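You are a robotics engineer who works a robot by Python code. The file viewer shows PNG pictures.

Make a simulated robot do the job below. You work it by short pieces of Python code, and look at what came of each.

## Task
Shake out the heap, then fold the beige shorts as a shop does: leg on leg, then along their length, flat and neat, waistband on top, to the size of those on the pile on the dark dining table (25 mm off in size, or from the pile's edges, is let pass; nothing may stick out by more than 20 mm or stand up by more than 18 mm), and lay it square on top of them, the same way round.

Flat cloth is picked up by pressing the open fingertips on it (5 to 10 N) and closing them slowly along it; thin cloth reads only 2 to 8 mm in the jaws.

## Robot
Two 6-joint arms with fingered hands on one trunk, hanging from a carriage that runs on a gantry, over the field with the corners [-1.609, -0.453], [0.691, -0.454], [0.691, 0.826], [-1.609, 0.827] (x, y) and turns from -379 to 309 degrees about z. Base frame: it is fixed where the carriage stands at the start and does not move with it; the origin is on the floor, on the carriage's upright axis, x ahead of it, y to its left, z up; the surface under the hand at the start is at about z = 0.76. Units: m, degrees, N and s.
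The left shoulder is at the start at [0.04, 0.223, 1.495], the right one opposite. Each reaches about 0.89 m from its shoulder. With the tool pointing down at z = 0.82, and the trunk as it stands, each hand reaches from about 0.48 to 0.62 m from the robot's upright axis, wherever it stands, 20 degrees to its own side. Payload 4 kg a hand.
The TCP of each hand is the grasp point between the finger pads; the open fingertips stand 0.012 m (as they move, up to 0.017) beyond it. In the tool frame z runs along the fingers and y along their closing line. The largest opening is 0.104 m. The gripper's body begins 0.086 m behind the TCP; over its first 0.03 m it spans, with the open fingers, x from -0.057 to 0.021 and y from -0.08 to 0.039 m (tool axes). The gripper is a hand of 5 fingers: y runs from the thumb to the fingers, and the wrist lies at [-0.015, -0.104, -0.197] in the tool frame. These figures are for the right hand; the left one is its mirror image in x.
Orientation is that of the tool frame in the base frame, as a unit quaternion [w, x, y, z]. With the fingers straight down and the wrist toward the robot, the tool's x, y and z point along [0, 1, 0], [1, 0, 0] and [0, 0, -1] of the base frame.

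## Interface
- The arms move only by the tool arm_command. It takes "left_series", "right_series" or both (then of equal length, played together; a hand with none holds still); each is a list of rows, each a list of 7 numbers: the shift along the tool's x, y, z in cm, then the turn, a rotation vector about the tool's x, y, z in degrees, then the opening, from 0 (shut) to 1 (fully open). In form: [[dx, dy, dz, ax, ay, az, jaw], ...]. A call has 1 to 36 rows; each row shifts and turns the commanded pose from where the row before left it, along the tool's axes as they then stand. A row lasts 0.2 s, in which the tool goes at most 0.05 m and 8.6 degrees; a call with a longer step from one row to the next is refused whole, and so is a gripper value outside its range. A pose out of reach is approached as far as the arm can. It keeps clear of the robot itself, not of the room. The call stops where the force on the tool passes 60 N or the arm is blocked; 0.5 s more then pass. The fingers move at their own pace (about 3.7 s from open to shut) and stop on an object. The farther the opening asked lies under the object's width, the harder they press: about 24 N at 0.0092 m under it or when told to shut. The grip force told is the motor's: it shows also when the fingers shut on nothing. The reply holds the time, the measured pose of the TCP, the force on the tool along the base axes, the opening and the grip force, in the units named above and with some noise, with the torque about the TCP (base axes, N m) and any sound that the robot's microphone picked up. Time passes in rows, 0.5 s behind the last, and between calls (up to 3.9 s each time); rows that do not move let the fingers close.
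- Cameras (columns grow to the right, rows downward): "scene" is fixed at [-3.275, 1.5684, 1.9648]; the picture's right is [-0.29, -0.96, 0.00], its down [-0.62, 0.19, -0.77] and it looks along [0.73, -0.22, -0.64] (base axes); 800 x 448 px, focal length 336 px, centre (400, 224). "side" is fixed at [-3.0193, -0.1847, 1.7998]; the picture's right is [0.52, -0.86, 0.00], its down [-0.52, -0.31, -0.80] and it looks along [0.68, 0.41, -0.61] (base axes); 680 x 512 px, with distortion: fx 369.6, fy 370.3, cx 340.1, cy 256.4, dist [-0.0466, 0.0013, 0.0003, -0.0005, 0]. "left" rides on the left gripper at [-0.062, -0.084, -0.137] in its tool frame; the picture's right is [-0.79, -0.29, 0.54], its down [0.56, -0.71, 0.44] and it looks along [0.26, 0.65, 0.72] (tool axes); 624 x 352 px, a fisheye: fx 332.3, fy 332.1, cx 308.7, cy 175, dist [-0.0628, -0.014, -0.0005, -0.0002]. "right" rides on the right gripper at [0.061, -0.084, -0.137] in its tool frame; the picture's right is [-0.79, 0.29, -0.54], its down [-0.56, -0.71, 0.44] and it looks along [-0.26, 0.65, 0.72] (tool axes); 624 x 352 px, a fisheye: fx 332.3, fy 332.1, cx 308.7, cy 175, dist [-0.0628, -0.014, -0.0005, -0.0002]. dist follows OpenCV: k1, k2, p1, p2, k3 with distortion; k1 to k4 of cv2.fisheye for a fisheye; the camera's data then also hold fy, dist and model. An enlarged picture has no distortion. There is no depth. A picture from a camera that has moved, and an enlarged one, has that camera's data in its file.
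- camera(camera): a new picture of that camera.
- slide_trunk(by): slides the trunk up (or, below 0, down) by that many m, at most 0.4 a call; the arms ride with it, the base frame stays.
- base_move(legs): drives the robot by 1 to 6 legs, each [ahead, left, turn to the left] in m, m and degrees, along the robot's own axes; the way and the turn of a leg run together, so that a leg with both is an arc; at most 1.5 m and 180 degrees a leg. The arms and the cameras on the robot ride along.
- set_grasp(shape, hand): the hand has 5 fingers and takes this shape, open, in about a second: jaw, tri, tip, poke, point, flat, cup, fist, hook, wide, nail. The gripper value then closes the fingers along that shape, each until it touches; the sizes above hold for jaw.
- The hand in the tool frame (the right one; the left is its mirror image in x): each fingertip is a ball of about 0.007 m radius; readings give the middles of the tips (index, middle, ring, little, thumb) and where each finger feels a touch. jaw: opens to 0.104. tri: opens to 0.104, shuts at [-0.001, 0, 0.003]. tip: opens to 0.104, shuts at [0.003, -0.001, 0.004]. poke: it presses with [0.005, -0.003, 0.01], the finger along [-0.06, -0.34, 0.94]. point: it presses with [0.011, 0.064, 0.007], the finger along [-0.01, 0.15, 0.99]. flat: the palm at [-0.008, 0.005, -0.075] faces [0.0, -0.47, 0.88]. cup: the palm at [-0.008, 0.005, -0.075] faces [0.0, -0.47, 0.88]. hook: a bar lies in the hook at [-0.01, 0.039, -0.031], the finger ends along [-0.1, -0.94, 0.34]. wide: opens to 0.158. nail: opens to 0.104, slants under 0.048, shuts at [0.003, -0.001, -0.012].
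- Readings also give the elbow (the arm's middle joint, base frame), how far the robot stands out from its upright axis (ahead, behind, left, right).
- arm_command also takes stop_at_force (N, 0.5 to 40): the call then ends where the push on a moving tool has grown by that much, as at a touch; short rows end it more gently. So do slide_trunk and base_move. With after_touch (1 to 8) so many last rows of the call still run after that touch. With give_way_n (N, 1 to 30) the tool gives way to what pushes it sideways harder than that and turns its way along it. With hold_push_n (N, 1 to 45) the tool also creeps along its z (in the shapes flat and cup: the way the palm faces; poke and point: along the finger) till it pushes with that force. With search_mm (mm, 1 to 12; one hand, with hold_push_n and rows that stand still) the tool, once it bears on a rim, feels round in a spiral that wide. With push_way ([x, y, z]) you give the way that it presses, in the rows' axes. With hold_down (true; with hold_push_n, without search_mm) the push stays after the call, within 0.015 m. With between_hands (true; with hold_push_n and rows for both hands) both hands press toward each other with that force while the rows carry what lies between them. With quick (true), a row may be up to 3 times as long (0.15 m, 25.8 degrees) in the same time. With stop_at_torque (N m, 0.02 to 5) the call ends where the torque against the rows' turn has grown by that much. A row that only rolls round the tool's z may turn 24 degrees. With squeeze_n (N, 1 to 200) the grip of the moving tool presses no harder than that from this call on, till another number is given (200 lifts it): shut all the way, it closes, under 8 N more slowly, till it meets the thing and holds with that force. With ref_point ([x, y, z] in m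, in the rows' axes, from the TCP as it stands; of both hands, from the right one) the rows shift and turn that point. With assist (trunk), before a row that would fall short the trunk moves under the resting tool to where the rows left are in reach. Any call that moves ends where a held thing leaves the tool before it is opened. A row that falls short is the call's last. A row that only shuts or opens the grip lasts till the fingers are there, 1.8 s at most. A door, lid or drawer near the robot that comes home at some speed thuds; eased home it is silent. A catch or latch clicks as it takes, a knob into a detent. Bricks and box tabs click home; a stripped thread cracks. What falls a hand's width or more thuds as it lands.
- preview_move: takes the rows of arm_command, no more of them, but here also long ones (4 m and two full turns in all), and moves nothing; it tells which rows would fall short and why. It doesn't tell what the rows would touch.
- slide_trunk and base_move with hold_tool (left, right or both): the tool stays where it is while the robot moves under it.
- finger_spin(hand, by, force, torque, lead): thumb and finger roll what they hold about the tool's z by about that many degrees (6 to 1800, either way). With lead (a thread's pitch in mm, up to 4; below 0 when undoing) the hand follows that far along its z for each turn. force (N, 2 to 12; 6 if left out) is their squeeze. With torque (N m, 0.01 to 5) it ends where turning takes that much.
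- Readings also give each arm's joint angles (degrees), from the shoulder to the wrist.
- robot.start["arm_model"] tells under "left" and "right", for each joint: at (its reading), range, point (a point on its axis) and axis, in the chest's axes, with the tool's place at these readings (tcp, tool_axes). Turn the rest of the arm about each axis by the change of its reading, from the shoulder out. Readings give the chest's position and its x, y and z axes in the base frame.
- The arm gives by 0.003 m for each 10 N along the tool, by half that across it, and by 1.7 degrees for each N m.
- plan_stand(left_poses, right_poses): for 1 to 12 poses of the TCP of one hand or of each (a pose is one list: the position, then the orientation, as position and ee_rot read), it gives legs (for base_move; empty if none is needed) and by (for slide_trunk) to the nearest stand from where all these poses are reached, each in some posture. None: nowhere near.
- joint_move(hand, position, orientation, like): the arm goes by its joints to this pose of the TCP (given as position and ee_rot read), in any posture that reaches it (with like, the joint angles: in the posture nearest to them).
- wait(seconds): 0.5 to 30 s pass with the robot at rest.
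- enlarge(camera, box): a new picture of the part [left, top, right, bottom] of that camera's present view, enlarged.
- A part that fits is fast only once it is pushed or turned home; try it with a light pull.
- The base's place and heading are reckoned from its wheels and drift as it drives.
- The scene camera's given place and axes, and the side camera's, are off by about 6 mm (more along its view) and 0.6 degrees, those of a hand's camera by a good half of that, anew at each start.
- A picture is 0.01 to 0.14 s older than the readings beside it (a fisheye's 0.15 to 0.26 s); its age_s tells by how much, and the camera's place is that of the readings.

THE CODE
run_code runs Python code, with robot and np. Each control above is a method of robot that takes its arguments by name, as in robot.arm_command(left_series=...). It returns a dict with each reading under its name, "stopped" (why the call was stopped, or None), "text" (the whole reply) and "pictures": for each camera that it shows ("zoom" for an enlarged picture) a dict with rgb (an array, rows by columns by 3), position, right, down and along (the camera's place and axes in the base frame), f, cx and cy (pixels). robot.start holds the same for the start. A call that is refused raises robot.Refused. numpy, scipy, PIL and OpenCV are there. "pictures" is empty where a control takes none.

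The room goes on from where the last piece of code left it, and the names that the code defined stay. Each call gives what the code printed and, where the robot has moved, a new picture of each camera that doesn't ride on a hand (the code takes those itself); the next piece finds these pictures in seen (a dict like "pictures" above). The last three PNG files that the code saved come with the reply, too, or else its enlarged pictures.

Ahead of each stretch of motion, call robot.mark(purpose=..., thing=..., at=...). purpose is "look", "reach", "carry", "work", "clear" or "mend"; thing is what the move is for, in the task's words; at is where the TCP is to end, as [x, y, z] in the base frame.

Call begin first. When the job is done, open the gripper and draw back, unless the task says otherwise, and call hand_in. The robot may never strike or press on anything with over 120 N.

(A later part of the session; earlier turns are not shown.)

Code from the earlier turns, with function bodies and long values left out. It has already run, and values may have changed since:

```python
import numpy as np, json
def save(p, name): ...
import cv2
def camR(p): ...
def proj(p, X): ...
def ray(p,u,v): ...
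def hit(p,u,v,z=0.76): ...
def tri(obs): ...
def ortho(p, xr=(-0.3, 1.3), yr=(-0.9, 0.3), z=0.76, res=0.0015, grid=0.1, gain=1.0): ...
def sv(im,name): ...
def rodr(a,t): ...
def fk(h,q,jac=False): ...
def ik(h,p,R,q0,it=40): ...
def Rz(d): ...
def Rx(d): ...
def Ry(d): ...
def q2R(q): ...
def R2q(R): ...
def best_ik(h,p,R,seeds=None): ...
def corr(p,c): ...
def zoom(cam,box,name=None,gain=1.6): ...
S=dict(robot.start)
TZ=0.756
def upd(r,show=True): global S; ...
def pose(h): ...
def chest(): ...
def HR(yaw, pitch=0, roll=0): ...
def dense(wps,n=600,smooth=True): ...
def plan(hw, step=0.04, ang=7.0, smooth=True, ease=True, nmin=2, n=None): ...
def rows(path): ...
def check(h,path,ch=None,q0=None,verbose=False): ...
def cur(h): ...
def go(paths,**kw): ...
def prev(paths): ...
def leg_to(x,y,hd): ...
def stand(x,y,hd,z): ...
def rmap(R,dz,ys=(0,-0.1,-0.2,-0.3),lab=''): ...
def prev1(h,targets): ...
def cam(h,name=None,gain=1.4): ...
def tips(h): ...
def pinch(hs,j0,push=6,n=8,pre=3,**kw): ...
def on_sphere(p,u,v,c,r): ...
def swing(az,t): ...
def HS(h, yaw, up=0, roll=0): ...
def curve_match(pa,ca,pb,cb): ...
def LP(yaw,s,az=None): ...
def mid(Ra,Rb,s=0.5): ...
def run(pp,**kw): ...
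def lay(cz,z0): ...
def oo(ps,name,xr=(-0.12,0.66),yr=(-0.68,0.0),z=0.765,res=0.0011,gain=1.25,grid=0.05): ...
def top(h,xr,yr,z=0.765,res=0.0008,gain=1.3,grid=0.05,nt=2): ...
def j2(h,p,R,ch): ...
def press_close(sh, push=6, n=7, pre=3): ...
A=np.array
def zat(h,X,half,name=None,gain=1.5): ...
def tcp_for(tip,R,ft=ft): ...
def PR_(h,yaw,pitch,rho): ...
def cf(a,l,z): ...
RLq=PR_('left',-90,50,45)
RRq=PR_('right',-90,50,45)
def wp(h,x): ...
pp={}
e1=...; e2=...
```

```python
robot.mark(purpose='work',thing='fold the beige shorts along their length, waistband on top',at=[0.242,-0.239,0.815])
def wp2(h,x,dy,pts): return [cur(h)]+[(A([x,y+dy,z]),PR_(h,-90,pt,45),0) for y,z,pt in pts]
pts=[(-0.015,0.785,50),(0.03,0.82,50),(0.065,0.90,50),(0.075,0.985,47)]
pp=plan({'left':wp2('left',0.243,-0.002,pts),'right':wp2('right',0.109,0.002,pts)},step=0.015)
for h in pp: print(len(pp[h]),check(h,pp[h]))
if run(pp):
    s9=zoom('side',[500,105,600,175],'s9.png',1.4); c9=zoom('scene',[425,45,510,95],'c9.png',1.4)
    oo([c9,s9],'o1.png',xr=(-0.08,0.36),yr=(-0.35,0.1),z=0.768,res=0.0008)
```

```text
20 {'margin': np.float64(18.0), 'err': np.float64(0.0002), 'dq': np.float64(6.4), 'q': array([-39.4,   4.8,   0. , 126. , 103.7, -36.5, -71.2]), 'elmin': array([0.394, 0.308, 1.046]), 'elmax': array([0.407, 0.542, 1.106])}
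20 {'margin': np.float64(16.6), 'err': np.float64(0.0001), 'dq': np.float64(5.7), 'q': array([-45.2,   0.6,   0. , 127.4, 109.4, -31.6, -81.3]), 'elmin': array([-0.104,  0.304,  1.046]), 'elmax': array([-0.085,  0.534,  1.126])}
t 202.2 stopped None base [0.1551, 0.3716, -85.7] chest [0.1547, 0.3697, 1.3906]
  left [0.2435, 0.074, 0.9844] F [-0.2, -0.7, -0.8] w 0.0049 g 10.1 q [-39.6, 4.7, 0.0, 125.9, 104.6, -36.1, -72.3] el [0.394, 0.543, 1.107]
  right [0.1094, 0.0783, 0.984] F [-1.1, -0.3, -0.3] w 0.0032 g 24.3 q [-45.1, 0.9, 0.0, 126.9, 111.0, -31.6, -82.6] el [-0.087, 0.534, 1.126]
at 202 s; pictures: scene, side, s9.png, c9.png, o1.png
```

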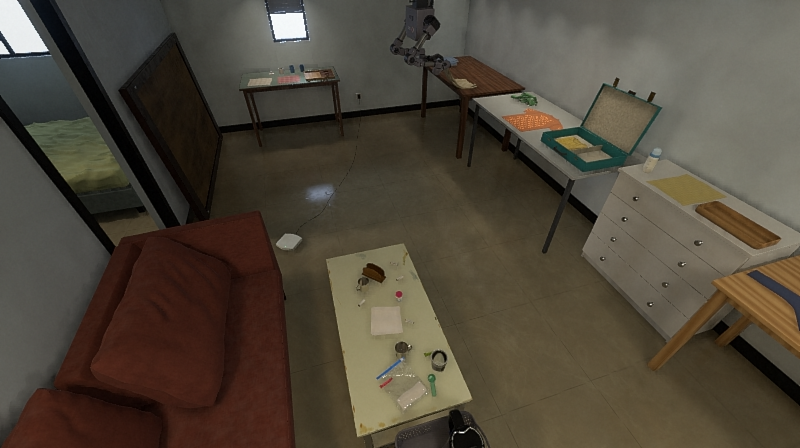

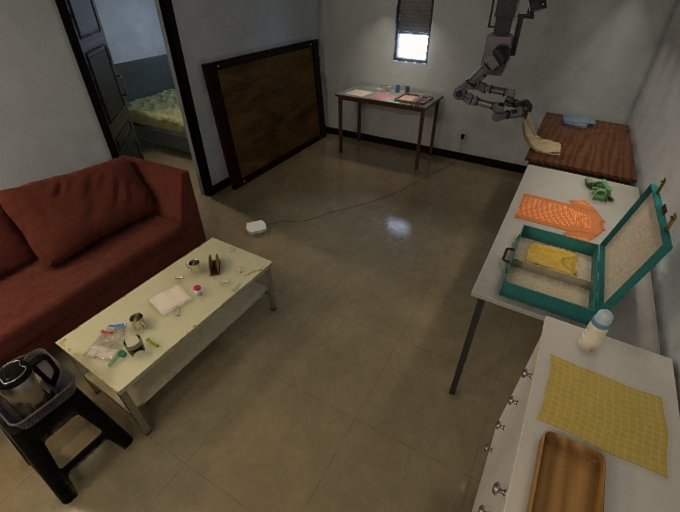

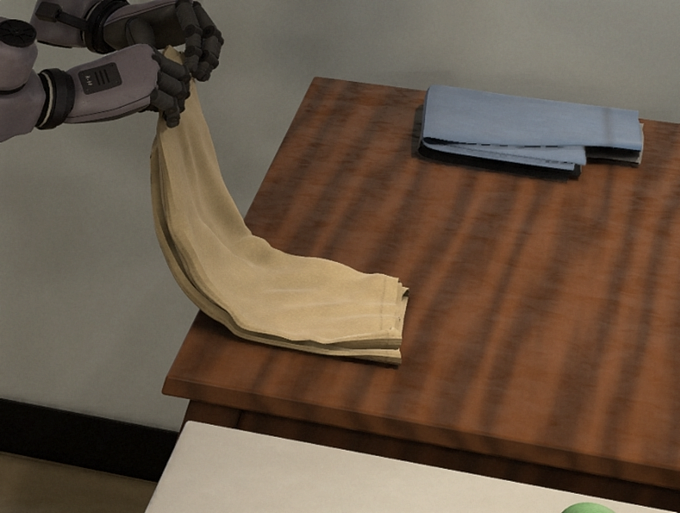

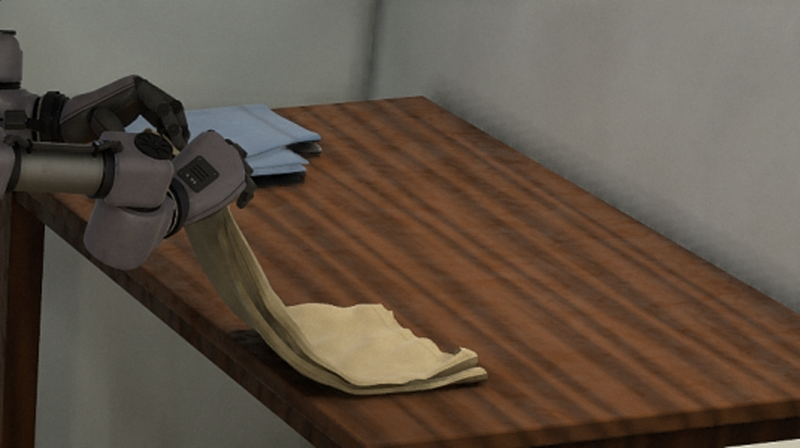

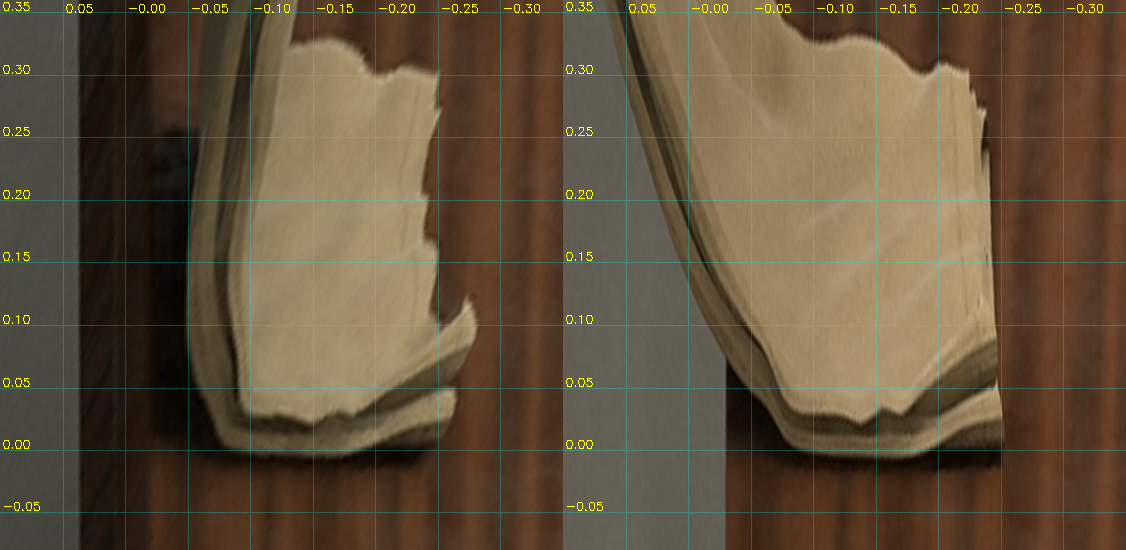

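```python
pts=[(0.14,0.98,52)]
pp=plan({'left':wp2('left',0.243,-0.002,pts),'right':wp2('right',0.109,0.002,pts)},step=0.012)
for h in pp: print(len(pp[h]),check(h,pp[h]))
if run(pp):
    s9=zoom('side',[495,105,595,175],'s9.png',1.4); c9=zoom('scene',[420,45,505,95],'c9.png',1.4)
    oo([c9,s9],'o1.png',xr=(-0.08,0.36),yr=(-0.35,0.1),z=0.768,res=0.0008)
```

```text
9 {'margin': np.float64(18.2), 'err': np.float64(0.0001), 'dq': np.float64(4.7), 'q': array([-47.2,  11.8,   0. , 122. , 131.3, -39.5, -99.5]), 'elmin': array([0.394, 0.543, 1.107]), 'elmax': array([0.433, 0.578, 1.14 ])}
9 {'margin': np.float64(13.7), 'err': np.float64(0.0001), 'dq': np.float64(5.1), 'q': array([ -52.3,    5.2,    0. ,  121.7,  136.5,  -38.9, -110.5]), 'elmin': array([-0.115,  0.534,  1.126]), 'elmax': array([-0.086,  0.563,  1.157])}
t 204.7 stopped None base [0.1551, 0.3716, -85.7] chest [0.1546, 0.3695, 1.3906]
  left [0.2431, 0.1381, 0.9801] F [-0.1, -0.8, -0.7] w 0.0049 g 11.1 q [-47.1, 12.1, 0.0, 122.2, 130.8, -39.6, -98.5] el [0.435, 0.577, 1.139]
  right [0.1089, 0.1413, 0.9804] F [-1.4, -0.8, -0.2] w 0.0031 g 24.2 q [-52.4, 5.1, 0.0, 122.0, 136.1, -38.5, -109.9] el [-0.114, 0.563, 1.158]
at 205 s; pictures: scene, side, s9.png, c9.png, o1.png
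```

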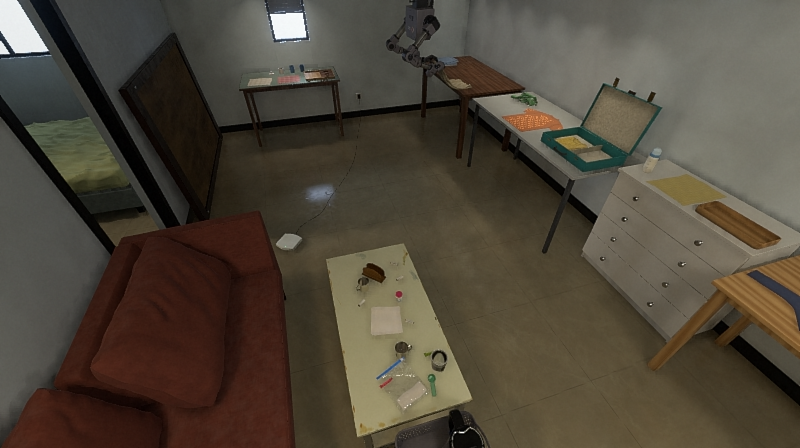

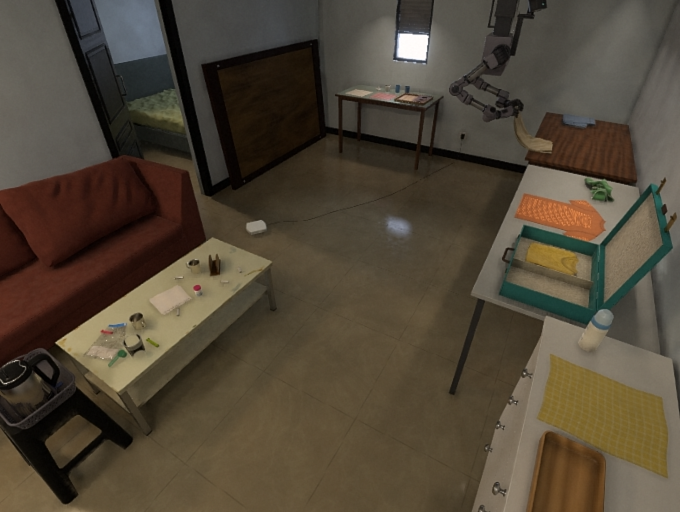

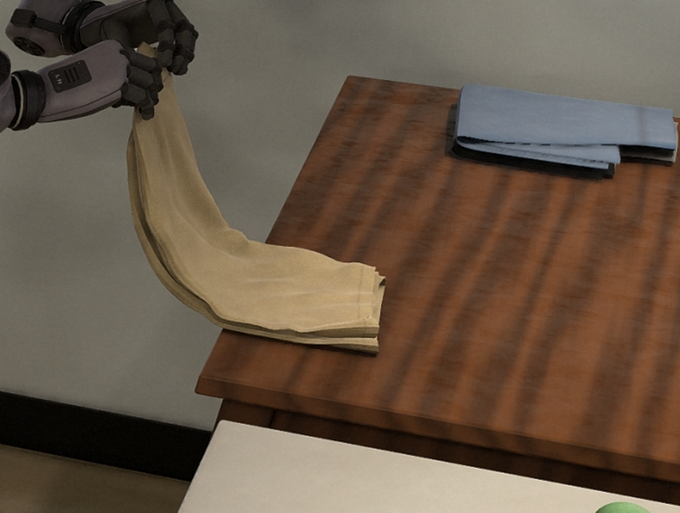

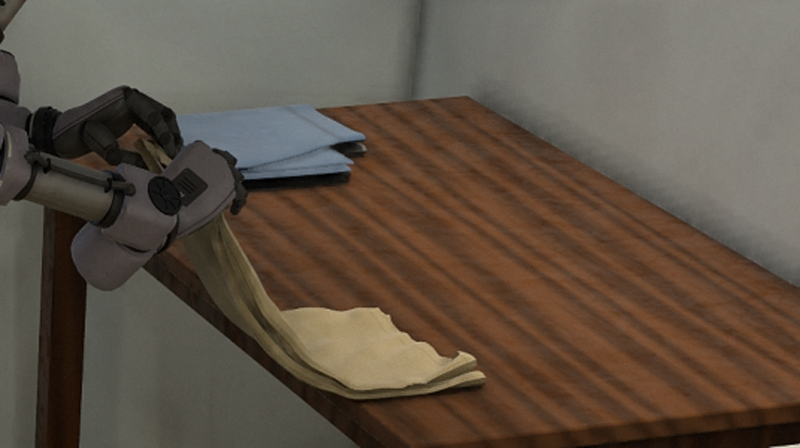

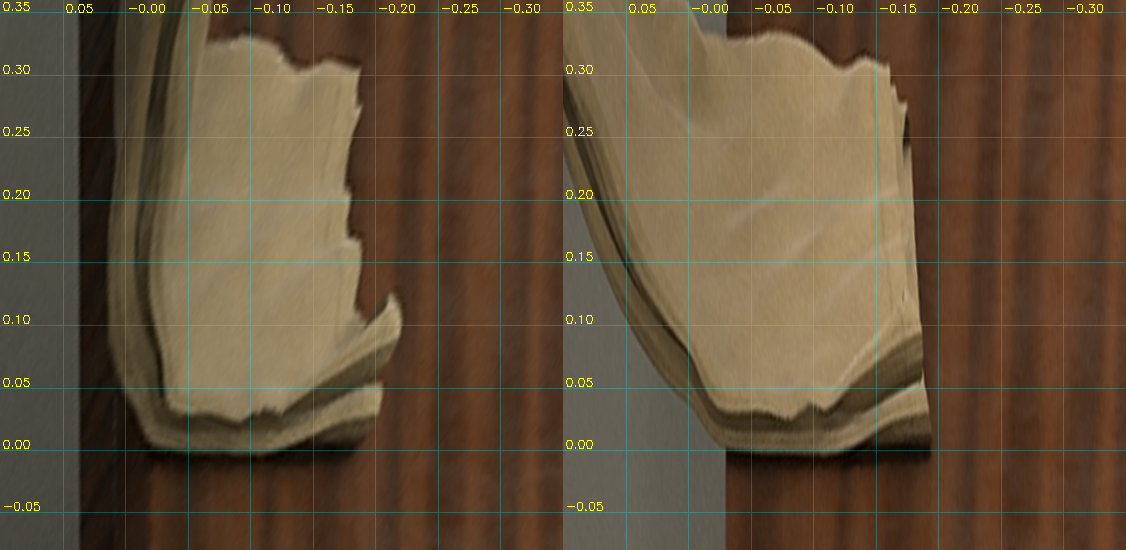

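```python
def wp3(h,pts):
    s=1 if h=='left' else -1
    return [cur(h)]+[(A([xc+s*0.067,y+s*dy,z]),PR_(h,-90+yw,pt,45),0) for xc,y,z,pt,dy,yw in pts]
pts=[(0.178,0.07,0.998,48,-0.001,0),(0.182,0.0,1.003,42,0,1),(0.187,-0.09,0.983,29,0.002,2),(0.192,-0.17,0.928,10,0.003,3),(0.196,-0.226,0.85,-8,0.004,3)]
pp=plan({'left':wp3('left',pts),'right':wp3('right',pts)},step=0.018,ang=5)
for h in pp: print(len(pp[h]),check(h,pp[h]))
if run(pp):
    s9=zoom('side',[515,120,595,175],'s9.png',1.4); c9=zoom('scene',[435,55,505,100],'c9.png',1.4)
    r13=cam('right','r13.png',1.5)
```

```text
28 {'margin': np.float64(14.1), 'err': np.float64(0.0), 'dq': np.float64(7.7), 'q': array([ 25.3,  -5.8,   0. ,  59.2,  37.7, -53.7,   3.7]), 'elmin': array([0.326, 0.171, 1.049]), 'elmax': array([0.435, 0.577, 1.139])}
28 {'margin': np.float64(11.5), 'err': np.float64(0.0001), 'dq': np.float64(9.5), 'q': array([ 23.3,  -5.7,   0. ,  62.1,  36.2, -52.8,   6.6]), 'elmin': array([-0.114,  0.153,  1.051]), 'elmax': array([-0.001,  0.563,  1.158])}
NOT RUN: right hand would fall short: row 11, 12, 13, 14, 15, 16, 17, 18, 19, 20, 21, 22, 23, 24, 25, 26, 27 (row 11: the arm would meet the robot's body; short by 0.011 m and 1.0 degrees; another posture of the arm reaches the last pose; with assist the robot looks for a place from which the rows are in reach)
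left fingertips at the last pose, as now bent (base frame): [[0.258, -0.233, 0.85], [0.269, -0.231, 0.839], [0.285, -0.227, 0.83], [0.304, -0.222, 0.827], [0.262, -0.215, 0.85]]
right fingertips at the last pose, as now bent (base frame): [[0.137, -0.241, 0.85], [0.125, -0.24, 0.839], [0.109, -0.233, 0.833], [0.088, -0.236, 0.827], [0.13, -0.225, 0.851]]
at 205 s; pictures: scene, side
```

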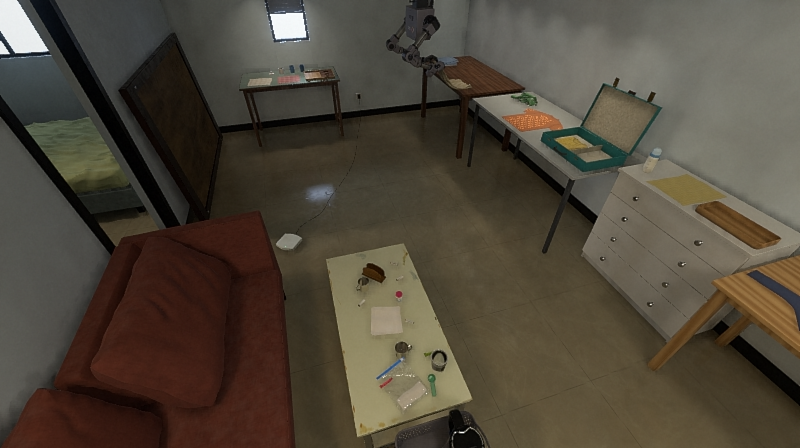

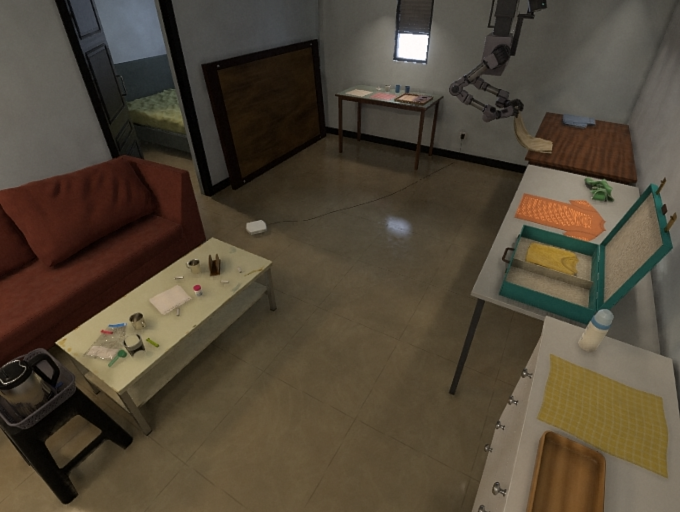

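```python
pts=[(0.174,0.07,0.992,52,-0.001,0),(0.175,0.0,0.993,48,0,2),(0.18,-0.09,0.972,38,0.002,3),(0.188,-0.17,0.92,17,0.003,3),(0.196,-0.226,0.85,-8,0.004,3)]
pp=plan({'left':wp3('left',pts),'right':wp3('right',pts)},step=0.018,ang=5)
for h in pp: print(len(pp[h]),check(h,pp[h]))
if run(pp):
    s9=zoom('side',[515,120,595,175],'s9.png',1.4); c9=zoom('scene',[435,55,505,100],'c9.png',1.4)
    r13=cam('right','r13.png',1.5)
```

```text
27 {'margin': np.float64(14.8), 'err': np.float64(0.0001), 'dq': np.float64(7.4), 'q': array([ 25.3,  -5.8,   0. ,  59.2,  37.7, -53.7,   3.7]), 'elmin': array([0.331, 0.171, 1.049]), 'elmax': array([0.435, 0.577, 1.139])}
27 {'margin': np.float64(13.5), 'err': np.float64(0.0001), 'dq': np.float64(7.9), 'q': array([ 23.3,  -5.7,   0. ,  62.1,  36.2, -52.8,   6.6]), 'elmin': array([-0.114,  0.153,  1.048]), 'elmax': array([-0.018,  0.563,  1.158])}
t 210.6 stopped None base [0.1551, 0.3716, -85.7] chest [0.1547, 0.3698, 1.3906]
  left [0.2653, -0.2214, 0.8504] F [-0.3, -0.6, -0.7] w 0.0013 g 11.0 q [25.2, -5.6, 0.0, 59.4, 37.8, -53.9, 3.8] el [0.36, 0.171, 1.094]
  right [0.1286, -0.2293, 0.85] F [-0.9, 0.5, -0.2] w 0.0025 g 24.0 q [23.2, -5.7, 0.0, 62.2, 36.3, -52.9, 6.3] el [-0.019, 0.153, 1.088]
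at 211 s; pictures: scene, side, s9.png, c9.png, r13.png
```

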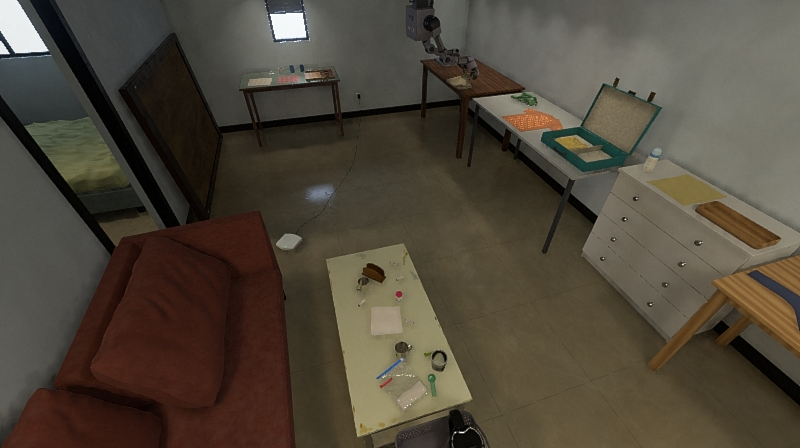

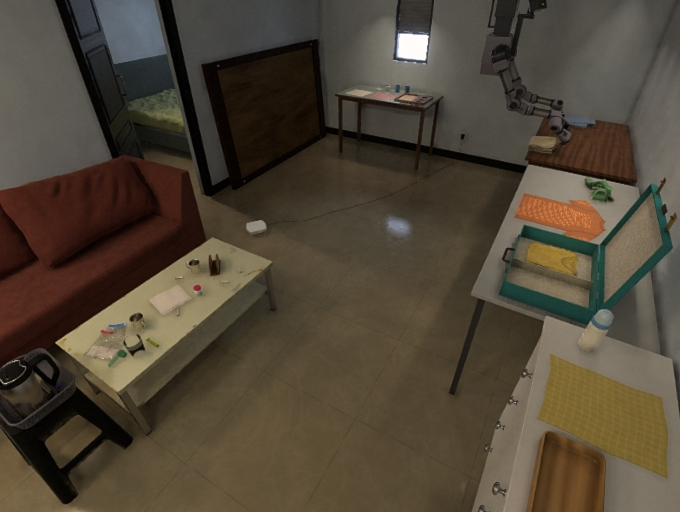

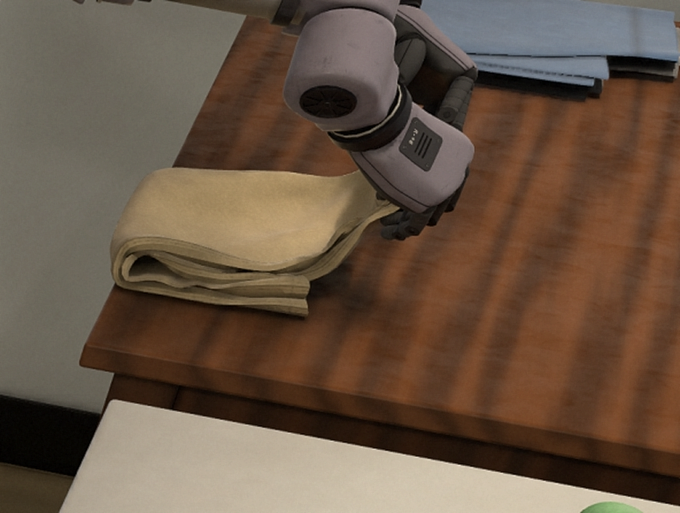

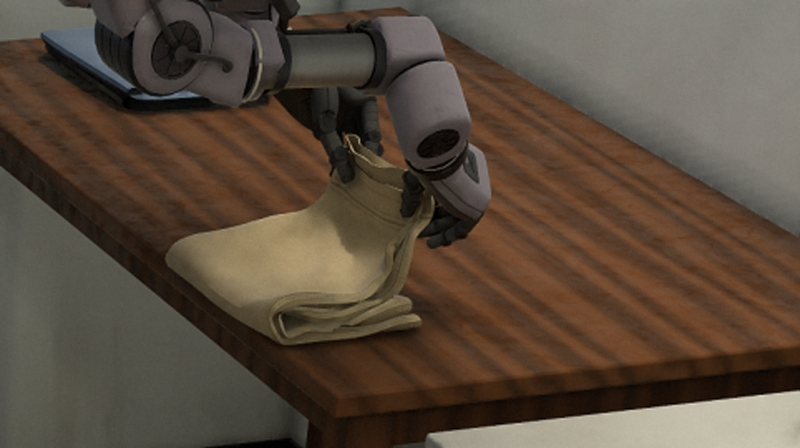

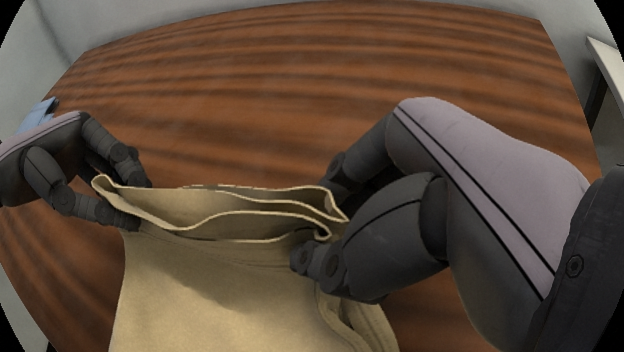

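```python
print('fold -x',tri([(s9,112,266),(c9,271,320)]),'top',tri([(s9,150,239),(c9,305,293)]))
print('fold +x',tri([(s9,142,185),(c9,166,259)]))
print('hem',tri([(s9,307,316),(c9,421,326)]))
for z in (0.775,0.785): print(z,hit(s9,110,255,z),hit(s9,140,187,z),hit(s9,124,212,z))
```

```text
fold -x (array([ 0.0188, -0.0231,  0.7825]), [0.004647433147020761, 0.004647433147020909]) top (array([-0.0023, -0.0482,  0.8171]), [0.0019373304460759098, 0.0019373304460757277])
fold +x (array([ 0.2803, -0.0136,  0.7724]), [0.00038367815590290526, 0.00038367815590258347])
hem (array([ 0.0114, -0.1949,  0.7665]), [0.0007713043928629861, 0.0007713043928629005])
0.775 [ 0.0555 -0.0164  0.775 ] [ 0.2664 -0.0131  0.775 ] [ 0.1839 -0.0102  0.775 ]
0.785 [ 0.0258 -0.0179  0.785 ] [ 0.2347 -0.0147  0.785 ] [ 0.153  -0.0117  0.785 ]
at 211 s; pictures: none, as the robot has not moved
```

```python
pts=[(0.197,-0.240,0.803,-22,0.004,3)]
pp=plan({'left':wp3('left',pts),'right':wp3('right',pts)},step=0.012,ang=4)
for h in pp:
    p,R,_=pp[h][-1]; s=1 if h=='left' else -1
    pp[h]+=[(p+[0,-0.003,0.002],R,0.12),(p+[0,-0.008,0.005],R,0.24),(p+[0,-0.013,0.008],R,0.34),(p+[s*0.004,-0.017,0.014],R,0.42)]
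p2=plan({h:[pp[h][-1],(pp[h][-1][0]+[s*0.022,-0.006,0.035],PR_(h,-87,-15,45),0.42),(A([0.197+s*0.115,-0.215,0.91]),PR_(h,-87,-5,38),0.3)] for h,s in(('left',1),('right',-1))},step=0.018)
for h in pp: pp[h]+=p2[h][1:]; print(len(pp[h]),check(h,pp[h]))
if run(pp):
    s9=zoom('side',[520,130,585,175],'s9.png',1.4); c9=zoom('scene',[438,62,498,98],'c9.png',1.4)
    sv(np.hstack([top(h,(-0.05,0.36),(-0.35,0.03),gain=1.3,res=0.0007,z=0.785) for h in('left','right')]),'tl.png')
```

```text
22 {'margin': np.float64(15.6), 'err': np.float64(0.0254), 'dq': np.float64(20.3), 'q': array([ 20.9,  -3.5,   0. ,  78. ,  30. , -64.7,   9. ]), 'elmin': array([0.36 , 0.066, 1.081]), 'elmax': array([0.385, 0.195, 1.189])}
22 {'margin': np.float64(0.0), 'err': np.float64(1.5009), 'dq': np.float64(181.2), 'q': array([ 16.7,  -4. ,   0. ,  83.7,  27.7, -64.8,  12. ]), 'elmin': array([-0.367,  0.009,  1.071]), 'elmax': array([-0.019,  0.292,  1.709])}
NOT RUN: left hand would fall short: row 6, 7, 10 (row 6: the arm is stretched; short by 0.007 m and 2.0 degrees; another posture of the arm reaches the last pose; with assist the robot looks for a place from which the rows are in reach)
right hand would fall short: row 7, 9 (row 7: the arm is stretched; short by 0.003 m and 1.0 degrees; another posture of the arm reaches the last pose; with assist the robot looks for a place from which the rows are in reach)
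left fingertips at the last pose, as now bent (base frame): [[0.304, -0.226, 0.908], [0.317, -0.224, 0.899], [0.332, -0.219, 0.893], [0.353, -0.215, 0.892], [0.31, -0.208, 0.907]]
right fingertips at the last pose, as now bent (base frame): [[0.09, -0.225, 0.91], [0.077, -0.226, 0.9], [0.061, -0.219, 0.896], [0.039, -0.223, 0.893], [0.083, -0.209, 0.91]]
at 211 s; pictures: scene, side
```

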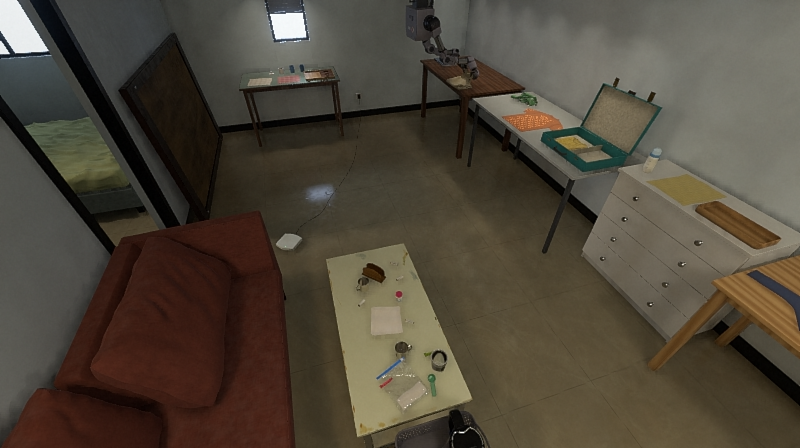

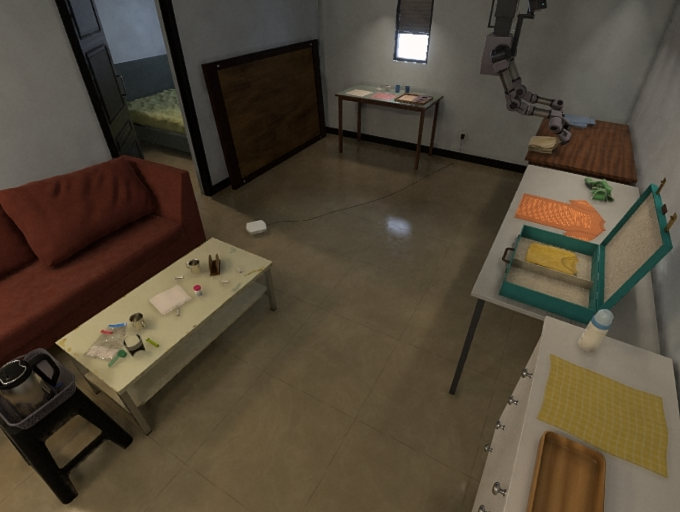

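```python
pts=[(0.197,-0.239,0.807,-10,0.004,3)]
pp=plan({'left':wp3('left',pts),'right':wp3('right',pts)},step=0.012,ang=4)
for h in pp:
    p,R,_=pp[h][-1]; s=1 if h=='left' else -1
    pp[h]+=[(p+[0,-0.002,0.002],R,0.12),(p+[0,-0.006,0.006],R,0.24),(p+[0,-0.010,0.011],R,0.36),(p+[s*0.004,-0.013,0.018],R,0.46)]
p2=plan({h:[pp[h][-1],(pp[h][-1][0]+[s*0.025,-0.006,0.035],PR_(h,-87,-8,45),0.48),(A([0.197+s*0.12,-0.22,0.92]),PR_(h,-87,-5,38),0.3)] for h,s in(('left',1),('right',-1))},step=0.018)
for h in pp: pp[h]+=p2[h][1:]; print(len(pp[h]),check(h,pp[h]))
if run(pp):
    s9=zoom('side',[520,130,585,175],'s9.png',1.4); c9=zoom('scene',[438,62,498,98],'c9.png',1.4)
    sv(np.hstack([top(h,(-0.05,0.36),(-0.35,0.03),gain=1.3,res=0.0007,z=0.785) for h in('left','right')]),'tl.png')
```

```text
20 {'margin': np.float64(17.4), 'err': np.float64(0.0002), 'dq': np.float64(7.2), 'q': array([ 21.9,  -3. ,   0. ,  78.4,  30.3, -65.9,   9.6]), 'elmin': array([0.36 , 0.107, 1.083]), 'elmax': array([0.381, 0.19 , 1.142])}
20 {'margin': np.float64(17.3), 'err': np.float64(0.0001), 'dq': np.float64(7.0), 'q': array([ 17.6,  -3.3,   0. ,  84.4,  28.1, -66.1,  12.8]), 'elmin': array([-0.039,  0.096,  1.072]), 'elmax': array([-0.019,  0.183,  1.125])}
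t 215.2 stopped None base [0.1551, 0.3716, -85.7] chest [0.1547, 0.3697, 1.3906]
  left [0.3165, -0.2203, 0.9197] F [0.1, -0.9, -0.4] w 0.0322 g 0.0 q [22.0, -3.0, 0.0, 78.3, 30.2, -65.9, 9.7] el [0.374, 0.189, 1.083]
  right [0.0772, -0.2206, 0.9206] F [-1.1, 0.1, 0.5] w 0.0316 g 0.0 q [17.7, -3.5, 0.0, 84.4, 27.7, -66.2, 13.2] el [-0.034, 0.182, 1.073]
at 215 s; pictures: scene, side, s9.png, c9.png, tl.png
```

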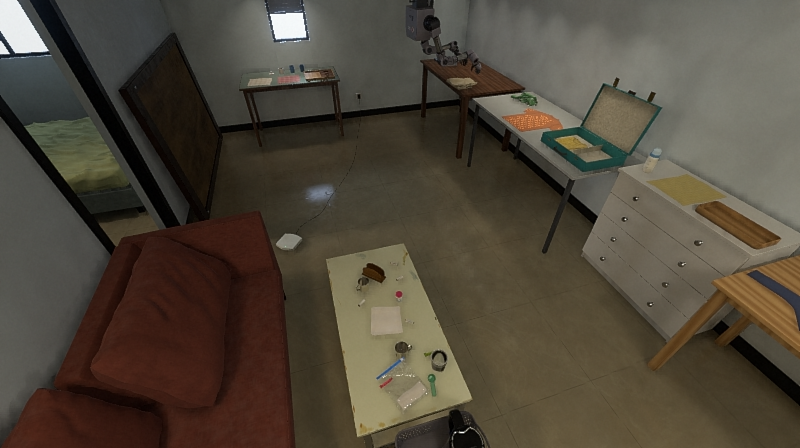

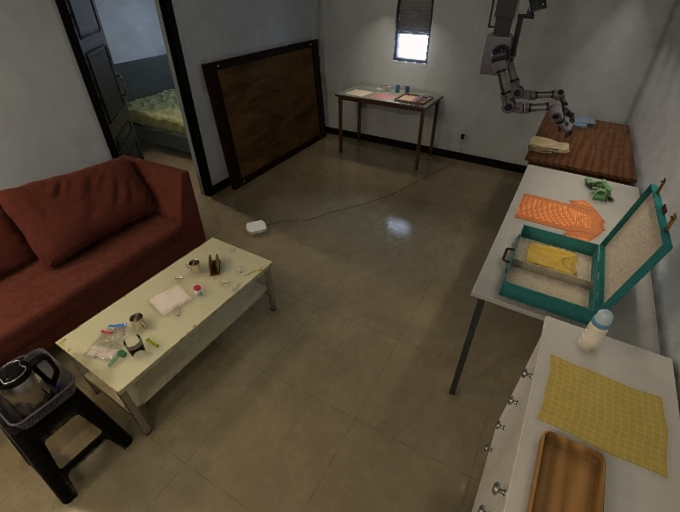

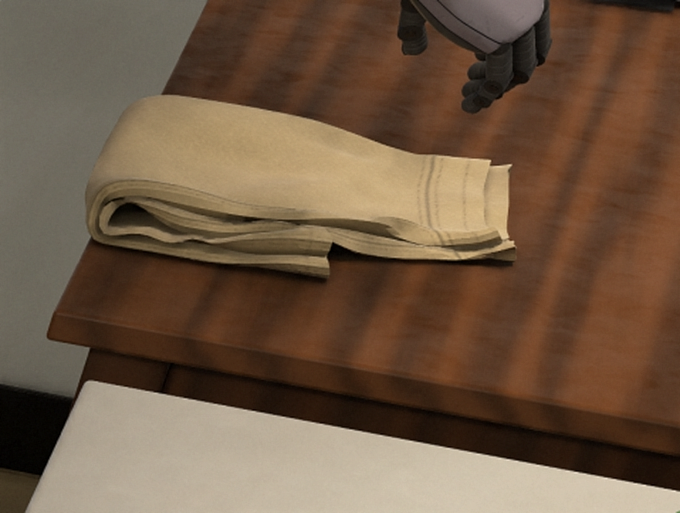

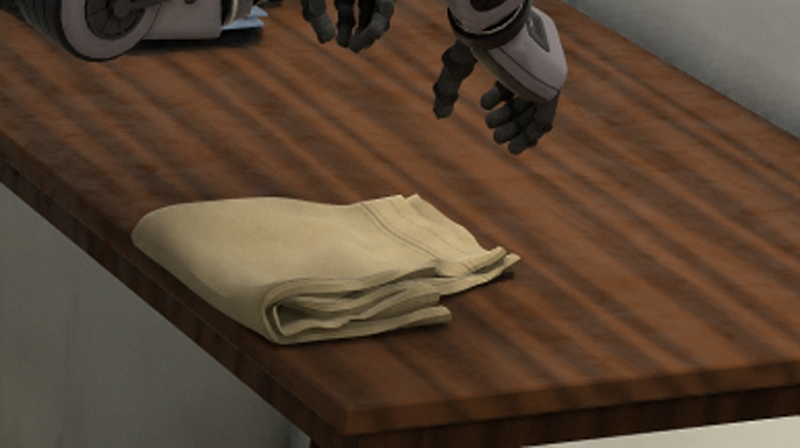

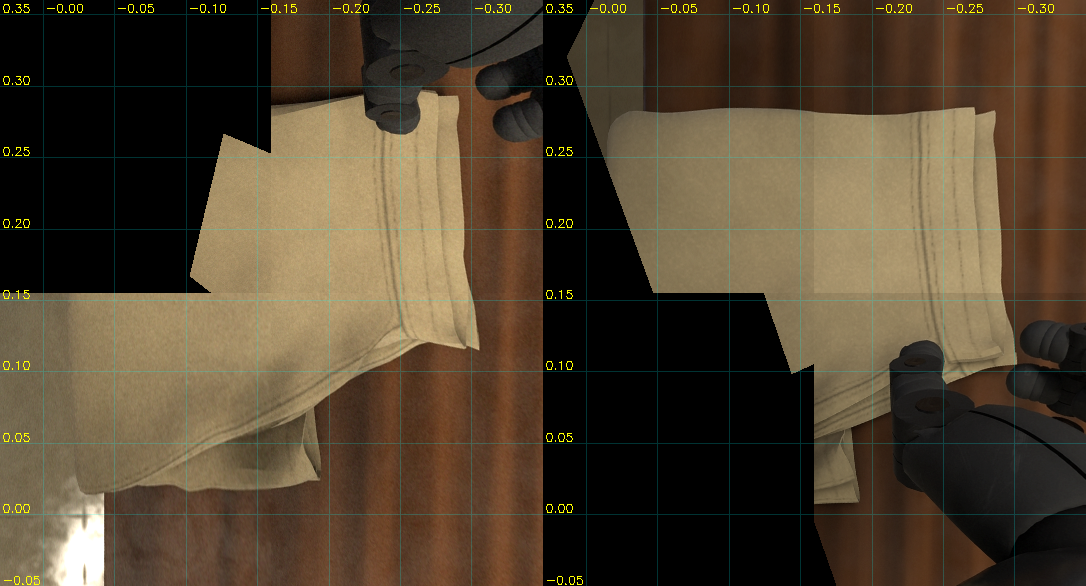

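```python
e1=zoom('right',[0,100,400,352],'e1.png',1.5)
e2=zoom('left',[230,100,624,352],'e2.png',1.3)
e3=zat('side',[0.02,-0.08,0.785],13,'e3.png',1.7)
e4=zat('scene',[0.02,-0.08,0.785],11,None,1.7)
```

```text
at 215 s; pictures: e1.png, e2.png, e3.png
```

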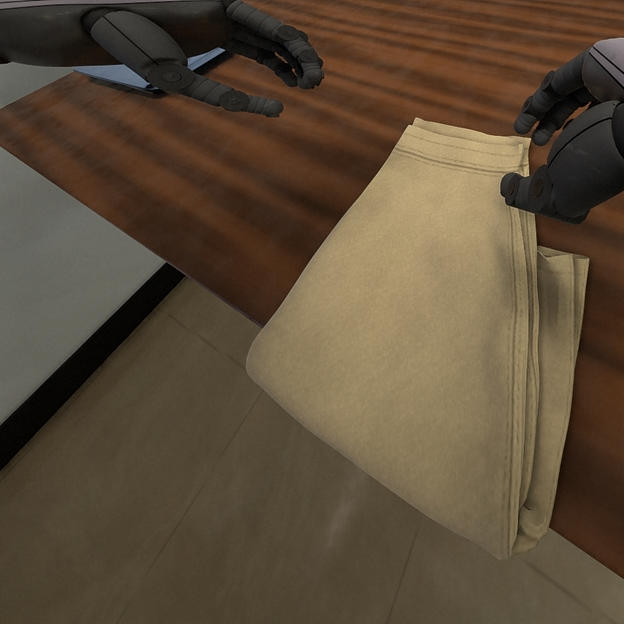

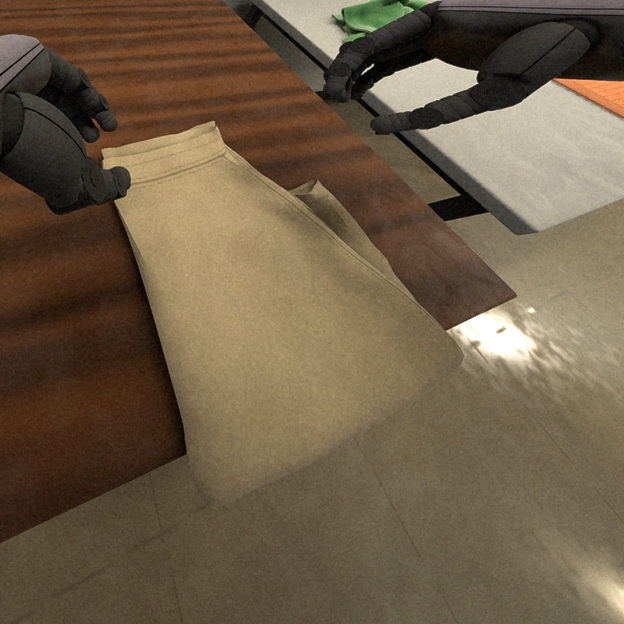

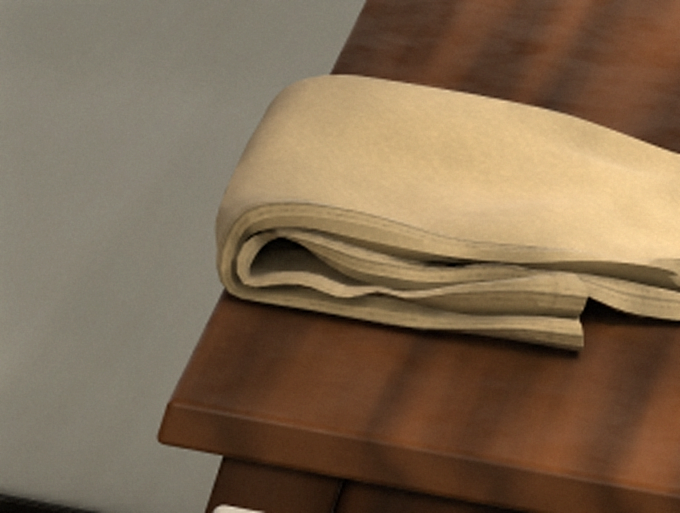

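```python
from scipy import ndimage as ndi
def sweep(pa,pb,xr,yr,zr=(0.75,0.86),res=0.001,dz=0.001,win=11,offs=None,offdir=(0,1,0)):
    xs=np.arange(xr[1],xr[0],-res); ys=np.arange(yr[1],yr[0],-res); Y,X=np.meshgrid(ys,xs)
    zs=np.arange(zr[0],zr[1],dz)
    g=[ndi.gaussian_filter(np.asarray(p['rgb']).astype(np.float32).mean(2),0.6) for p in (pa,pb)]
    def samp(p,im,z,o):
        uv=proj(p,np.stack([X+o*offdir[0],Y+o*offdir[1],np.full_like(X,z)],-1)).astype(np.float32)
        a=cv2.remap(im,uv[...,0],uv[...,1],cv2.INTER_LINEAR); a=np.log(a+5)
        return cv2.GaussianBlur(a,(0,0),0.9)-cv2.GaussianBlur(a,(0,0),4)
    Aa=[samp(pa,g[0],z,0) for z in zs]; B=lambda a: cv2.GaussianBlur(a,(0,0),win)
    VA=[B(a*a) for a in Aa]; best=None
    for o in (offs if offs is not None else np.arange(-0.005,0.0051,0.001)):
        C=[]
        for a,va,z in zip(Aa,VA,zs):
            b=samp(pb,g[1],z,o); C.append(B(a*b)/np.sqrt(va*B(b*b)+1e-12))
        C=np.array(C); sc=np.mean(np.sort(C.max(0).ravel())[-X.size//3:])
        if best is None or sc>best[0]: best=(sc,o,zs[C.argmax(0)],C.max(0))
    print('score',best[0],'off',best[1]); return X,Y,best[2],best[3]
def hshow(X,Y,Z,C,z0,name,th=0.3,rng=0.07):
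    im=cv2.applyColorMap(np.clip((Z-z0)/rng*255,0,255).astype(np.uint8),cv2.COLORMAP_JET)[...,::-1].copy(); im[C<th]=0
    im=cv2.resize(im,None,fx=2.5,fy=2.5,interpolation=cv2.INTER_NEAREST)
    for i in range(10,Z.shape[0],20):
        for j in range(10,Z.shape[1],20):
            if C[i,j]>th: cv2.putText(im,'%d'%round((Z[i,j]-z0)*1000),(int(j*2.5)-8,int(i*2.5)+4),0,0.42,(0,0,0),1)
    for i in range(10,Z.shape[0],40): cv2.putText(im,'%.2f'%X[i,0],(0,int(i*2.5)+4),0,0.4,(255,255,255),1)
    for j in range(10,Z.shape[1],40): cv2.putText(im,'%.2f'%Y[0,j],(int(j*2.5)-15,10),0,0.4,(255,255,255),1)
    sv(im,name)
ea=zoom('right',[70,190,330,352]); eb=zoom('left',[300,190,560,352])
X,Y,Z,C=sweep(e1,e2,(-0.01,0.31),(-0.32,0.01),win=7)
hshow(X,Y,Z,C,TZ,'h.png')
print('wb +x inner',tri([(e1,416,118),(e2,103,149)]),'wb -x inner',tri([(e1,531,137),(e2,214,121)]))
```

```text
score 0.8399281 off -0.004
wb +x inner (array([ 0.2892, -0.2917,  0.7767]), [0.0025594948344028973, 0.0025594948344028774]) wb -x inner (array([ 0.1082, -0.309 ,  0.7754]), [0.0005955059920473631, 0.0005955059920472236])
at 215 s; pictures: h.png
```

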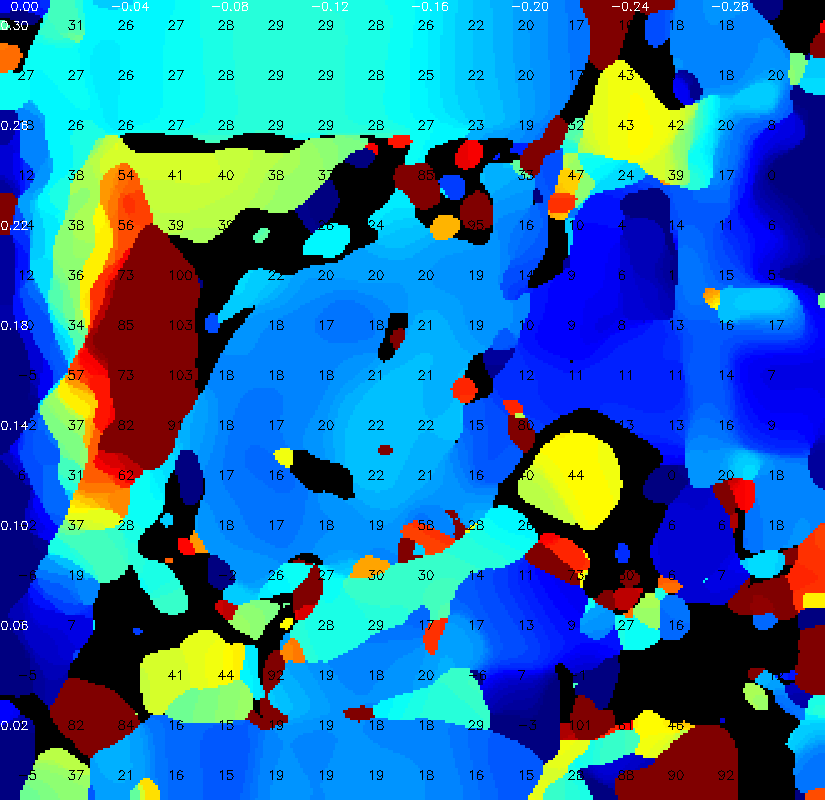

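```python
RLp=PR_('left',-97,15,32); RRp=PR_('right',-77,15,32)
PL=A([0.246,-0.252,0.797]); PR=A([0.156,-0.260,0.797])
robot.mark(purpose='work',thing='trim the folded beige shorts to the length of the pile',at=[0.246,-0.225,0.783])
pp=plan({'left':[cur('left'),(PL+[0.012,0.004,0.04],RLp,0),(PL,RLp,0)],'right':[cur('right'),(PR+[-0.012,0.004,0.04],RRp,0),(PR,RRp,0)]},step=0.018)
for h in pp: print(check(h,pp[h]))
if run(pp):
    F0={h:A(S[h+'_contact_force']) for h in pp}
    pp=plan({h:[cur(h),(pose(h)[0]-[0,0,0.018],pose(h)[1],0)] for h in pp},step=0.002,ease=False)
    go(pp,stop_at_force=6)
    print(tips('left'),tips('right'))
```

```text
{'margin': np.float64(16.4), 'err': np.float64(0.0002), 'dq': np.float64(8.2), 'q': array([ 34.6,  -5.5,   0. ,  32.3,  64.9, -32.4, -49.9]), 'elmin': array([0.353, 0.125, 1.083]), 'elmax': array([0.374, 0.189, 1.126])}
{'margin': np.float64(15.6), 'err': np.float64(0.0001), 'dq': np.float64(8.2), 'q': array([ 32.2,  -6.2,   0. ,  36.3,  61.1, -30.5, -44.9]), 'elmin': array([-0.034,  0.108,  1.073]), 'elmax': array([-0.009,  0.182,  1.117])}
t 217.9 stopped None base [0.1551, 0.3716, -85.7] chest [0.1546, 0.3696, 1.3906]
  left [0.2465, -0.2531, 0.7965] F [0.1, -0.8, 0.1] w 0.0 g 23.6 q [35.3, -5.2, 0.0, 30.8, 67.3, -32.0, -52.1] el [0.366, 0.122, 1.128]
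  right [0.1551, -0.2598, 0.7968] F [-1.0, 0.0, 0.7] w 0.0 g 24.0 q [32.2, -6.1, 0.0, 36.3, 61.0, -30.6, -44.6] el [-0.012, 0.108, 1.117]
t 219.6 stopped None base [0.1551, 0.3716, -85.7] chest [0.1547, 0.3696, 1.3893]
  left [0.2469, -0.2526, 0.7914] F [0.1, -0.4, -0.1] w 0.0 g 23.7 q [42.7, -3.9, 0.0, 15.7, 81.0, -30.8, -67.0] el [0.376, 0.091, 1.157]
  right [0.1558, -0.2601, 0.7887] F [-0.9, 0.0, 1.0] w 0.0 g 23.8 q [35.0, -5.6, 0.0, 30.1, 67.5, -29.2, -51.8] el [-0.015, 0.095, 1.126]
[[ 0.2389 -0.257   0.7928]
 [ 0.252  -0.2602  0.7843]
 [ 0.2685 -0.2587  0.7781]
 [ 0.2881 -0.2621  0.7798]
 [ 0.2471 -0.2551  0.7914]] [[ 0.165  -0.2644  0.7907]
 [ 0.1507 -0.2668  0.7807]
 [ 0.1347 -0.268   0.7762]
 [ 0.1145 -0.2739  0.7773]
 [ 0.1557 -0.2602  0.7872]]
at 220 s; pictures: scene, side
```

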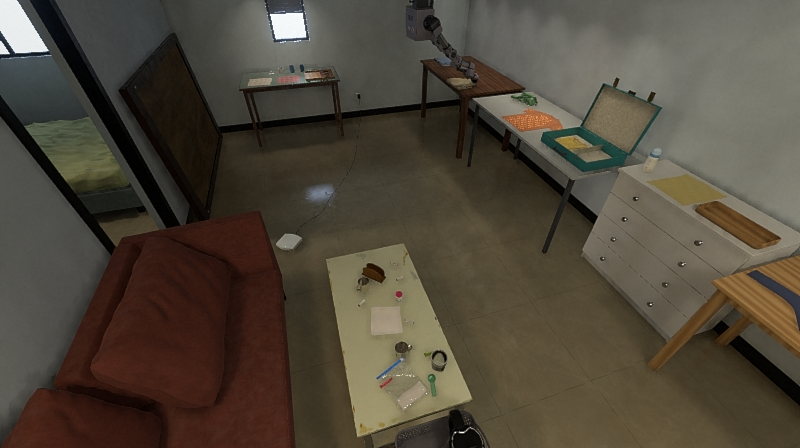

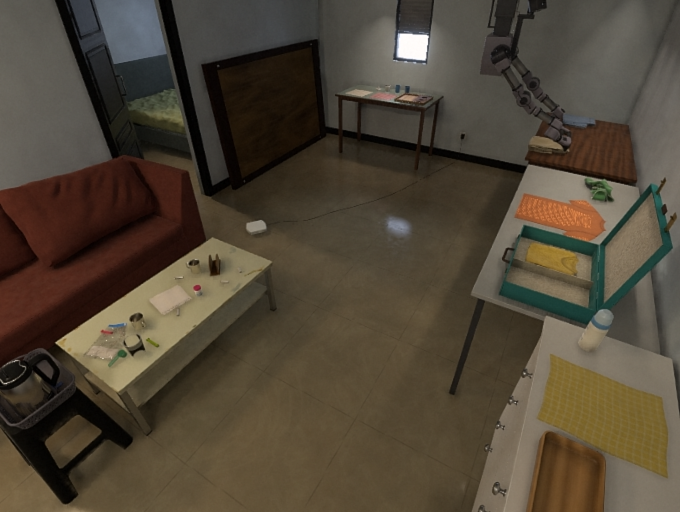

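```python
s0=zoom('side',[520,130,585,175],'s0.png'); c0=zoom('scene',[438,62,498,98],'c0.png')
l0=cam('left'); r0=cam('right')
sv(np.clip(np.hstack([l0['rgb'],r0['rgb']])*1.4,0,255).astype(np.uint8),'lr.png')
```

```text
at 222 s; pictures: s0.png, c0.png, lr.png
```

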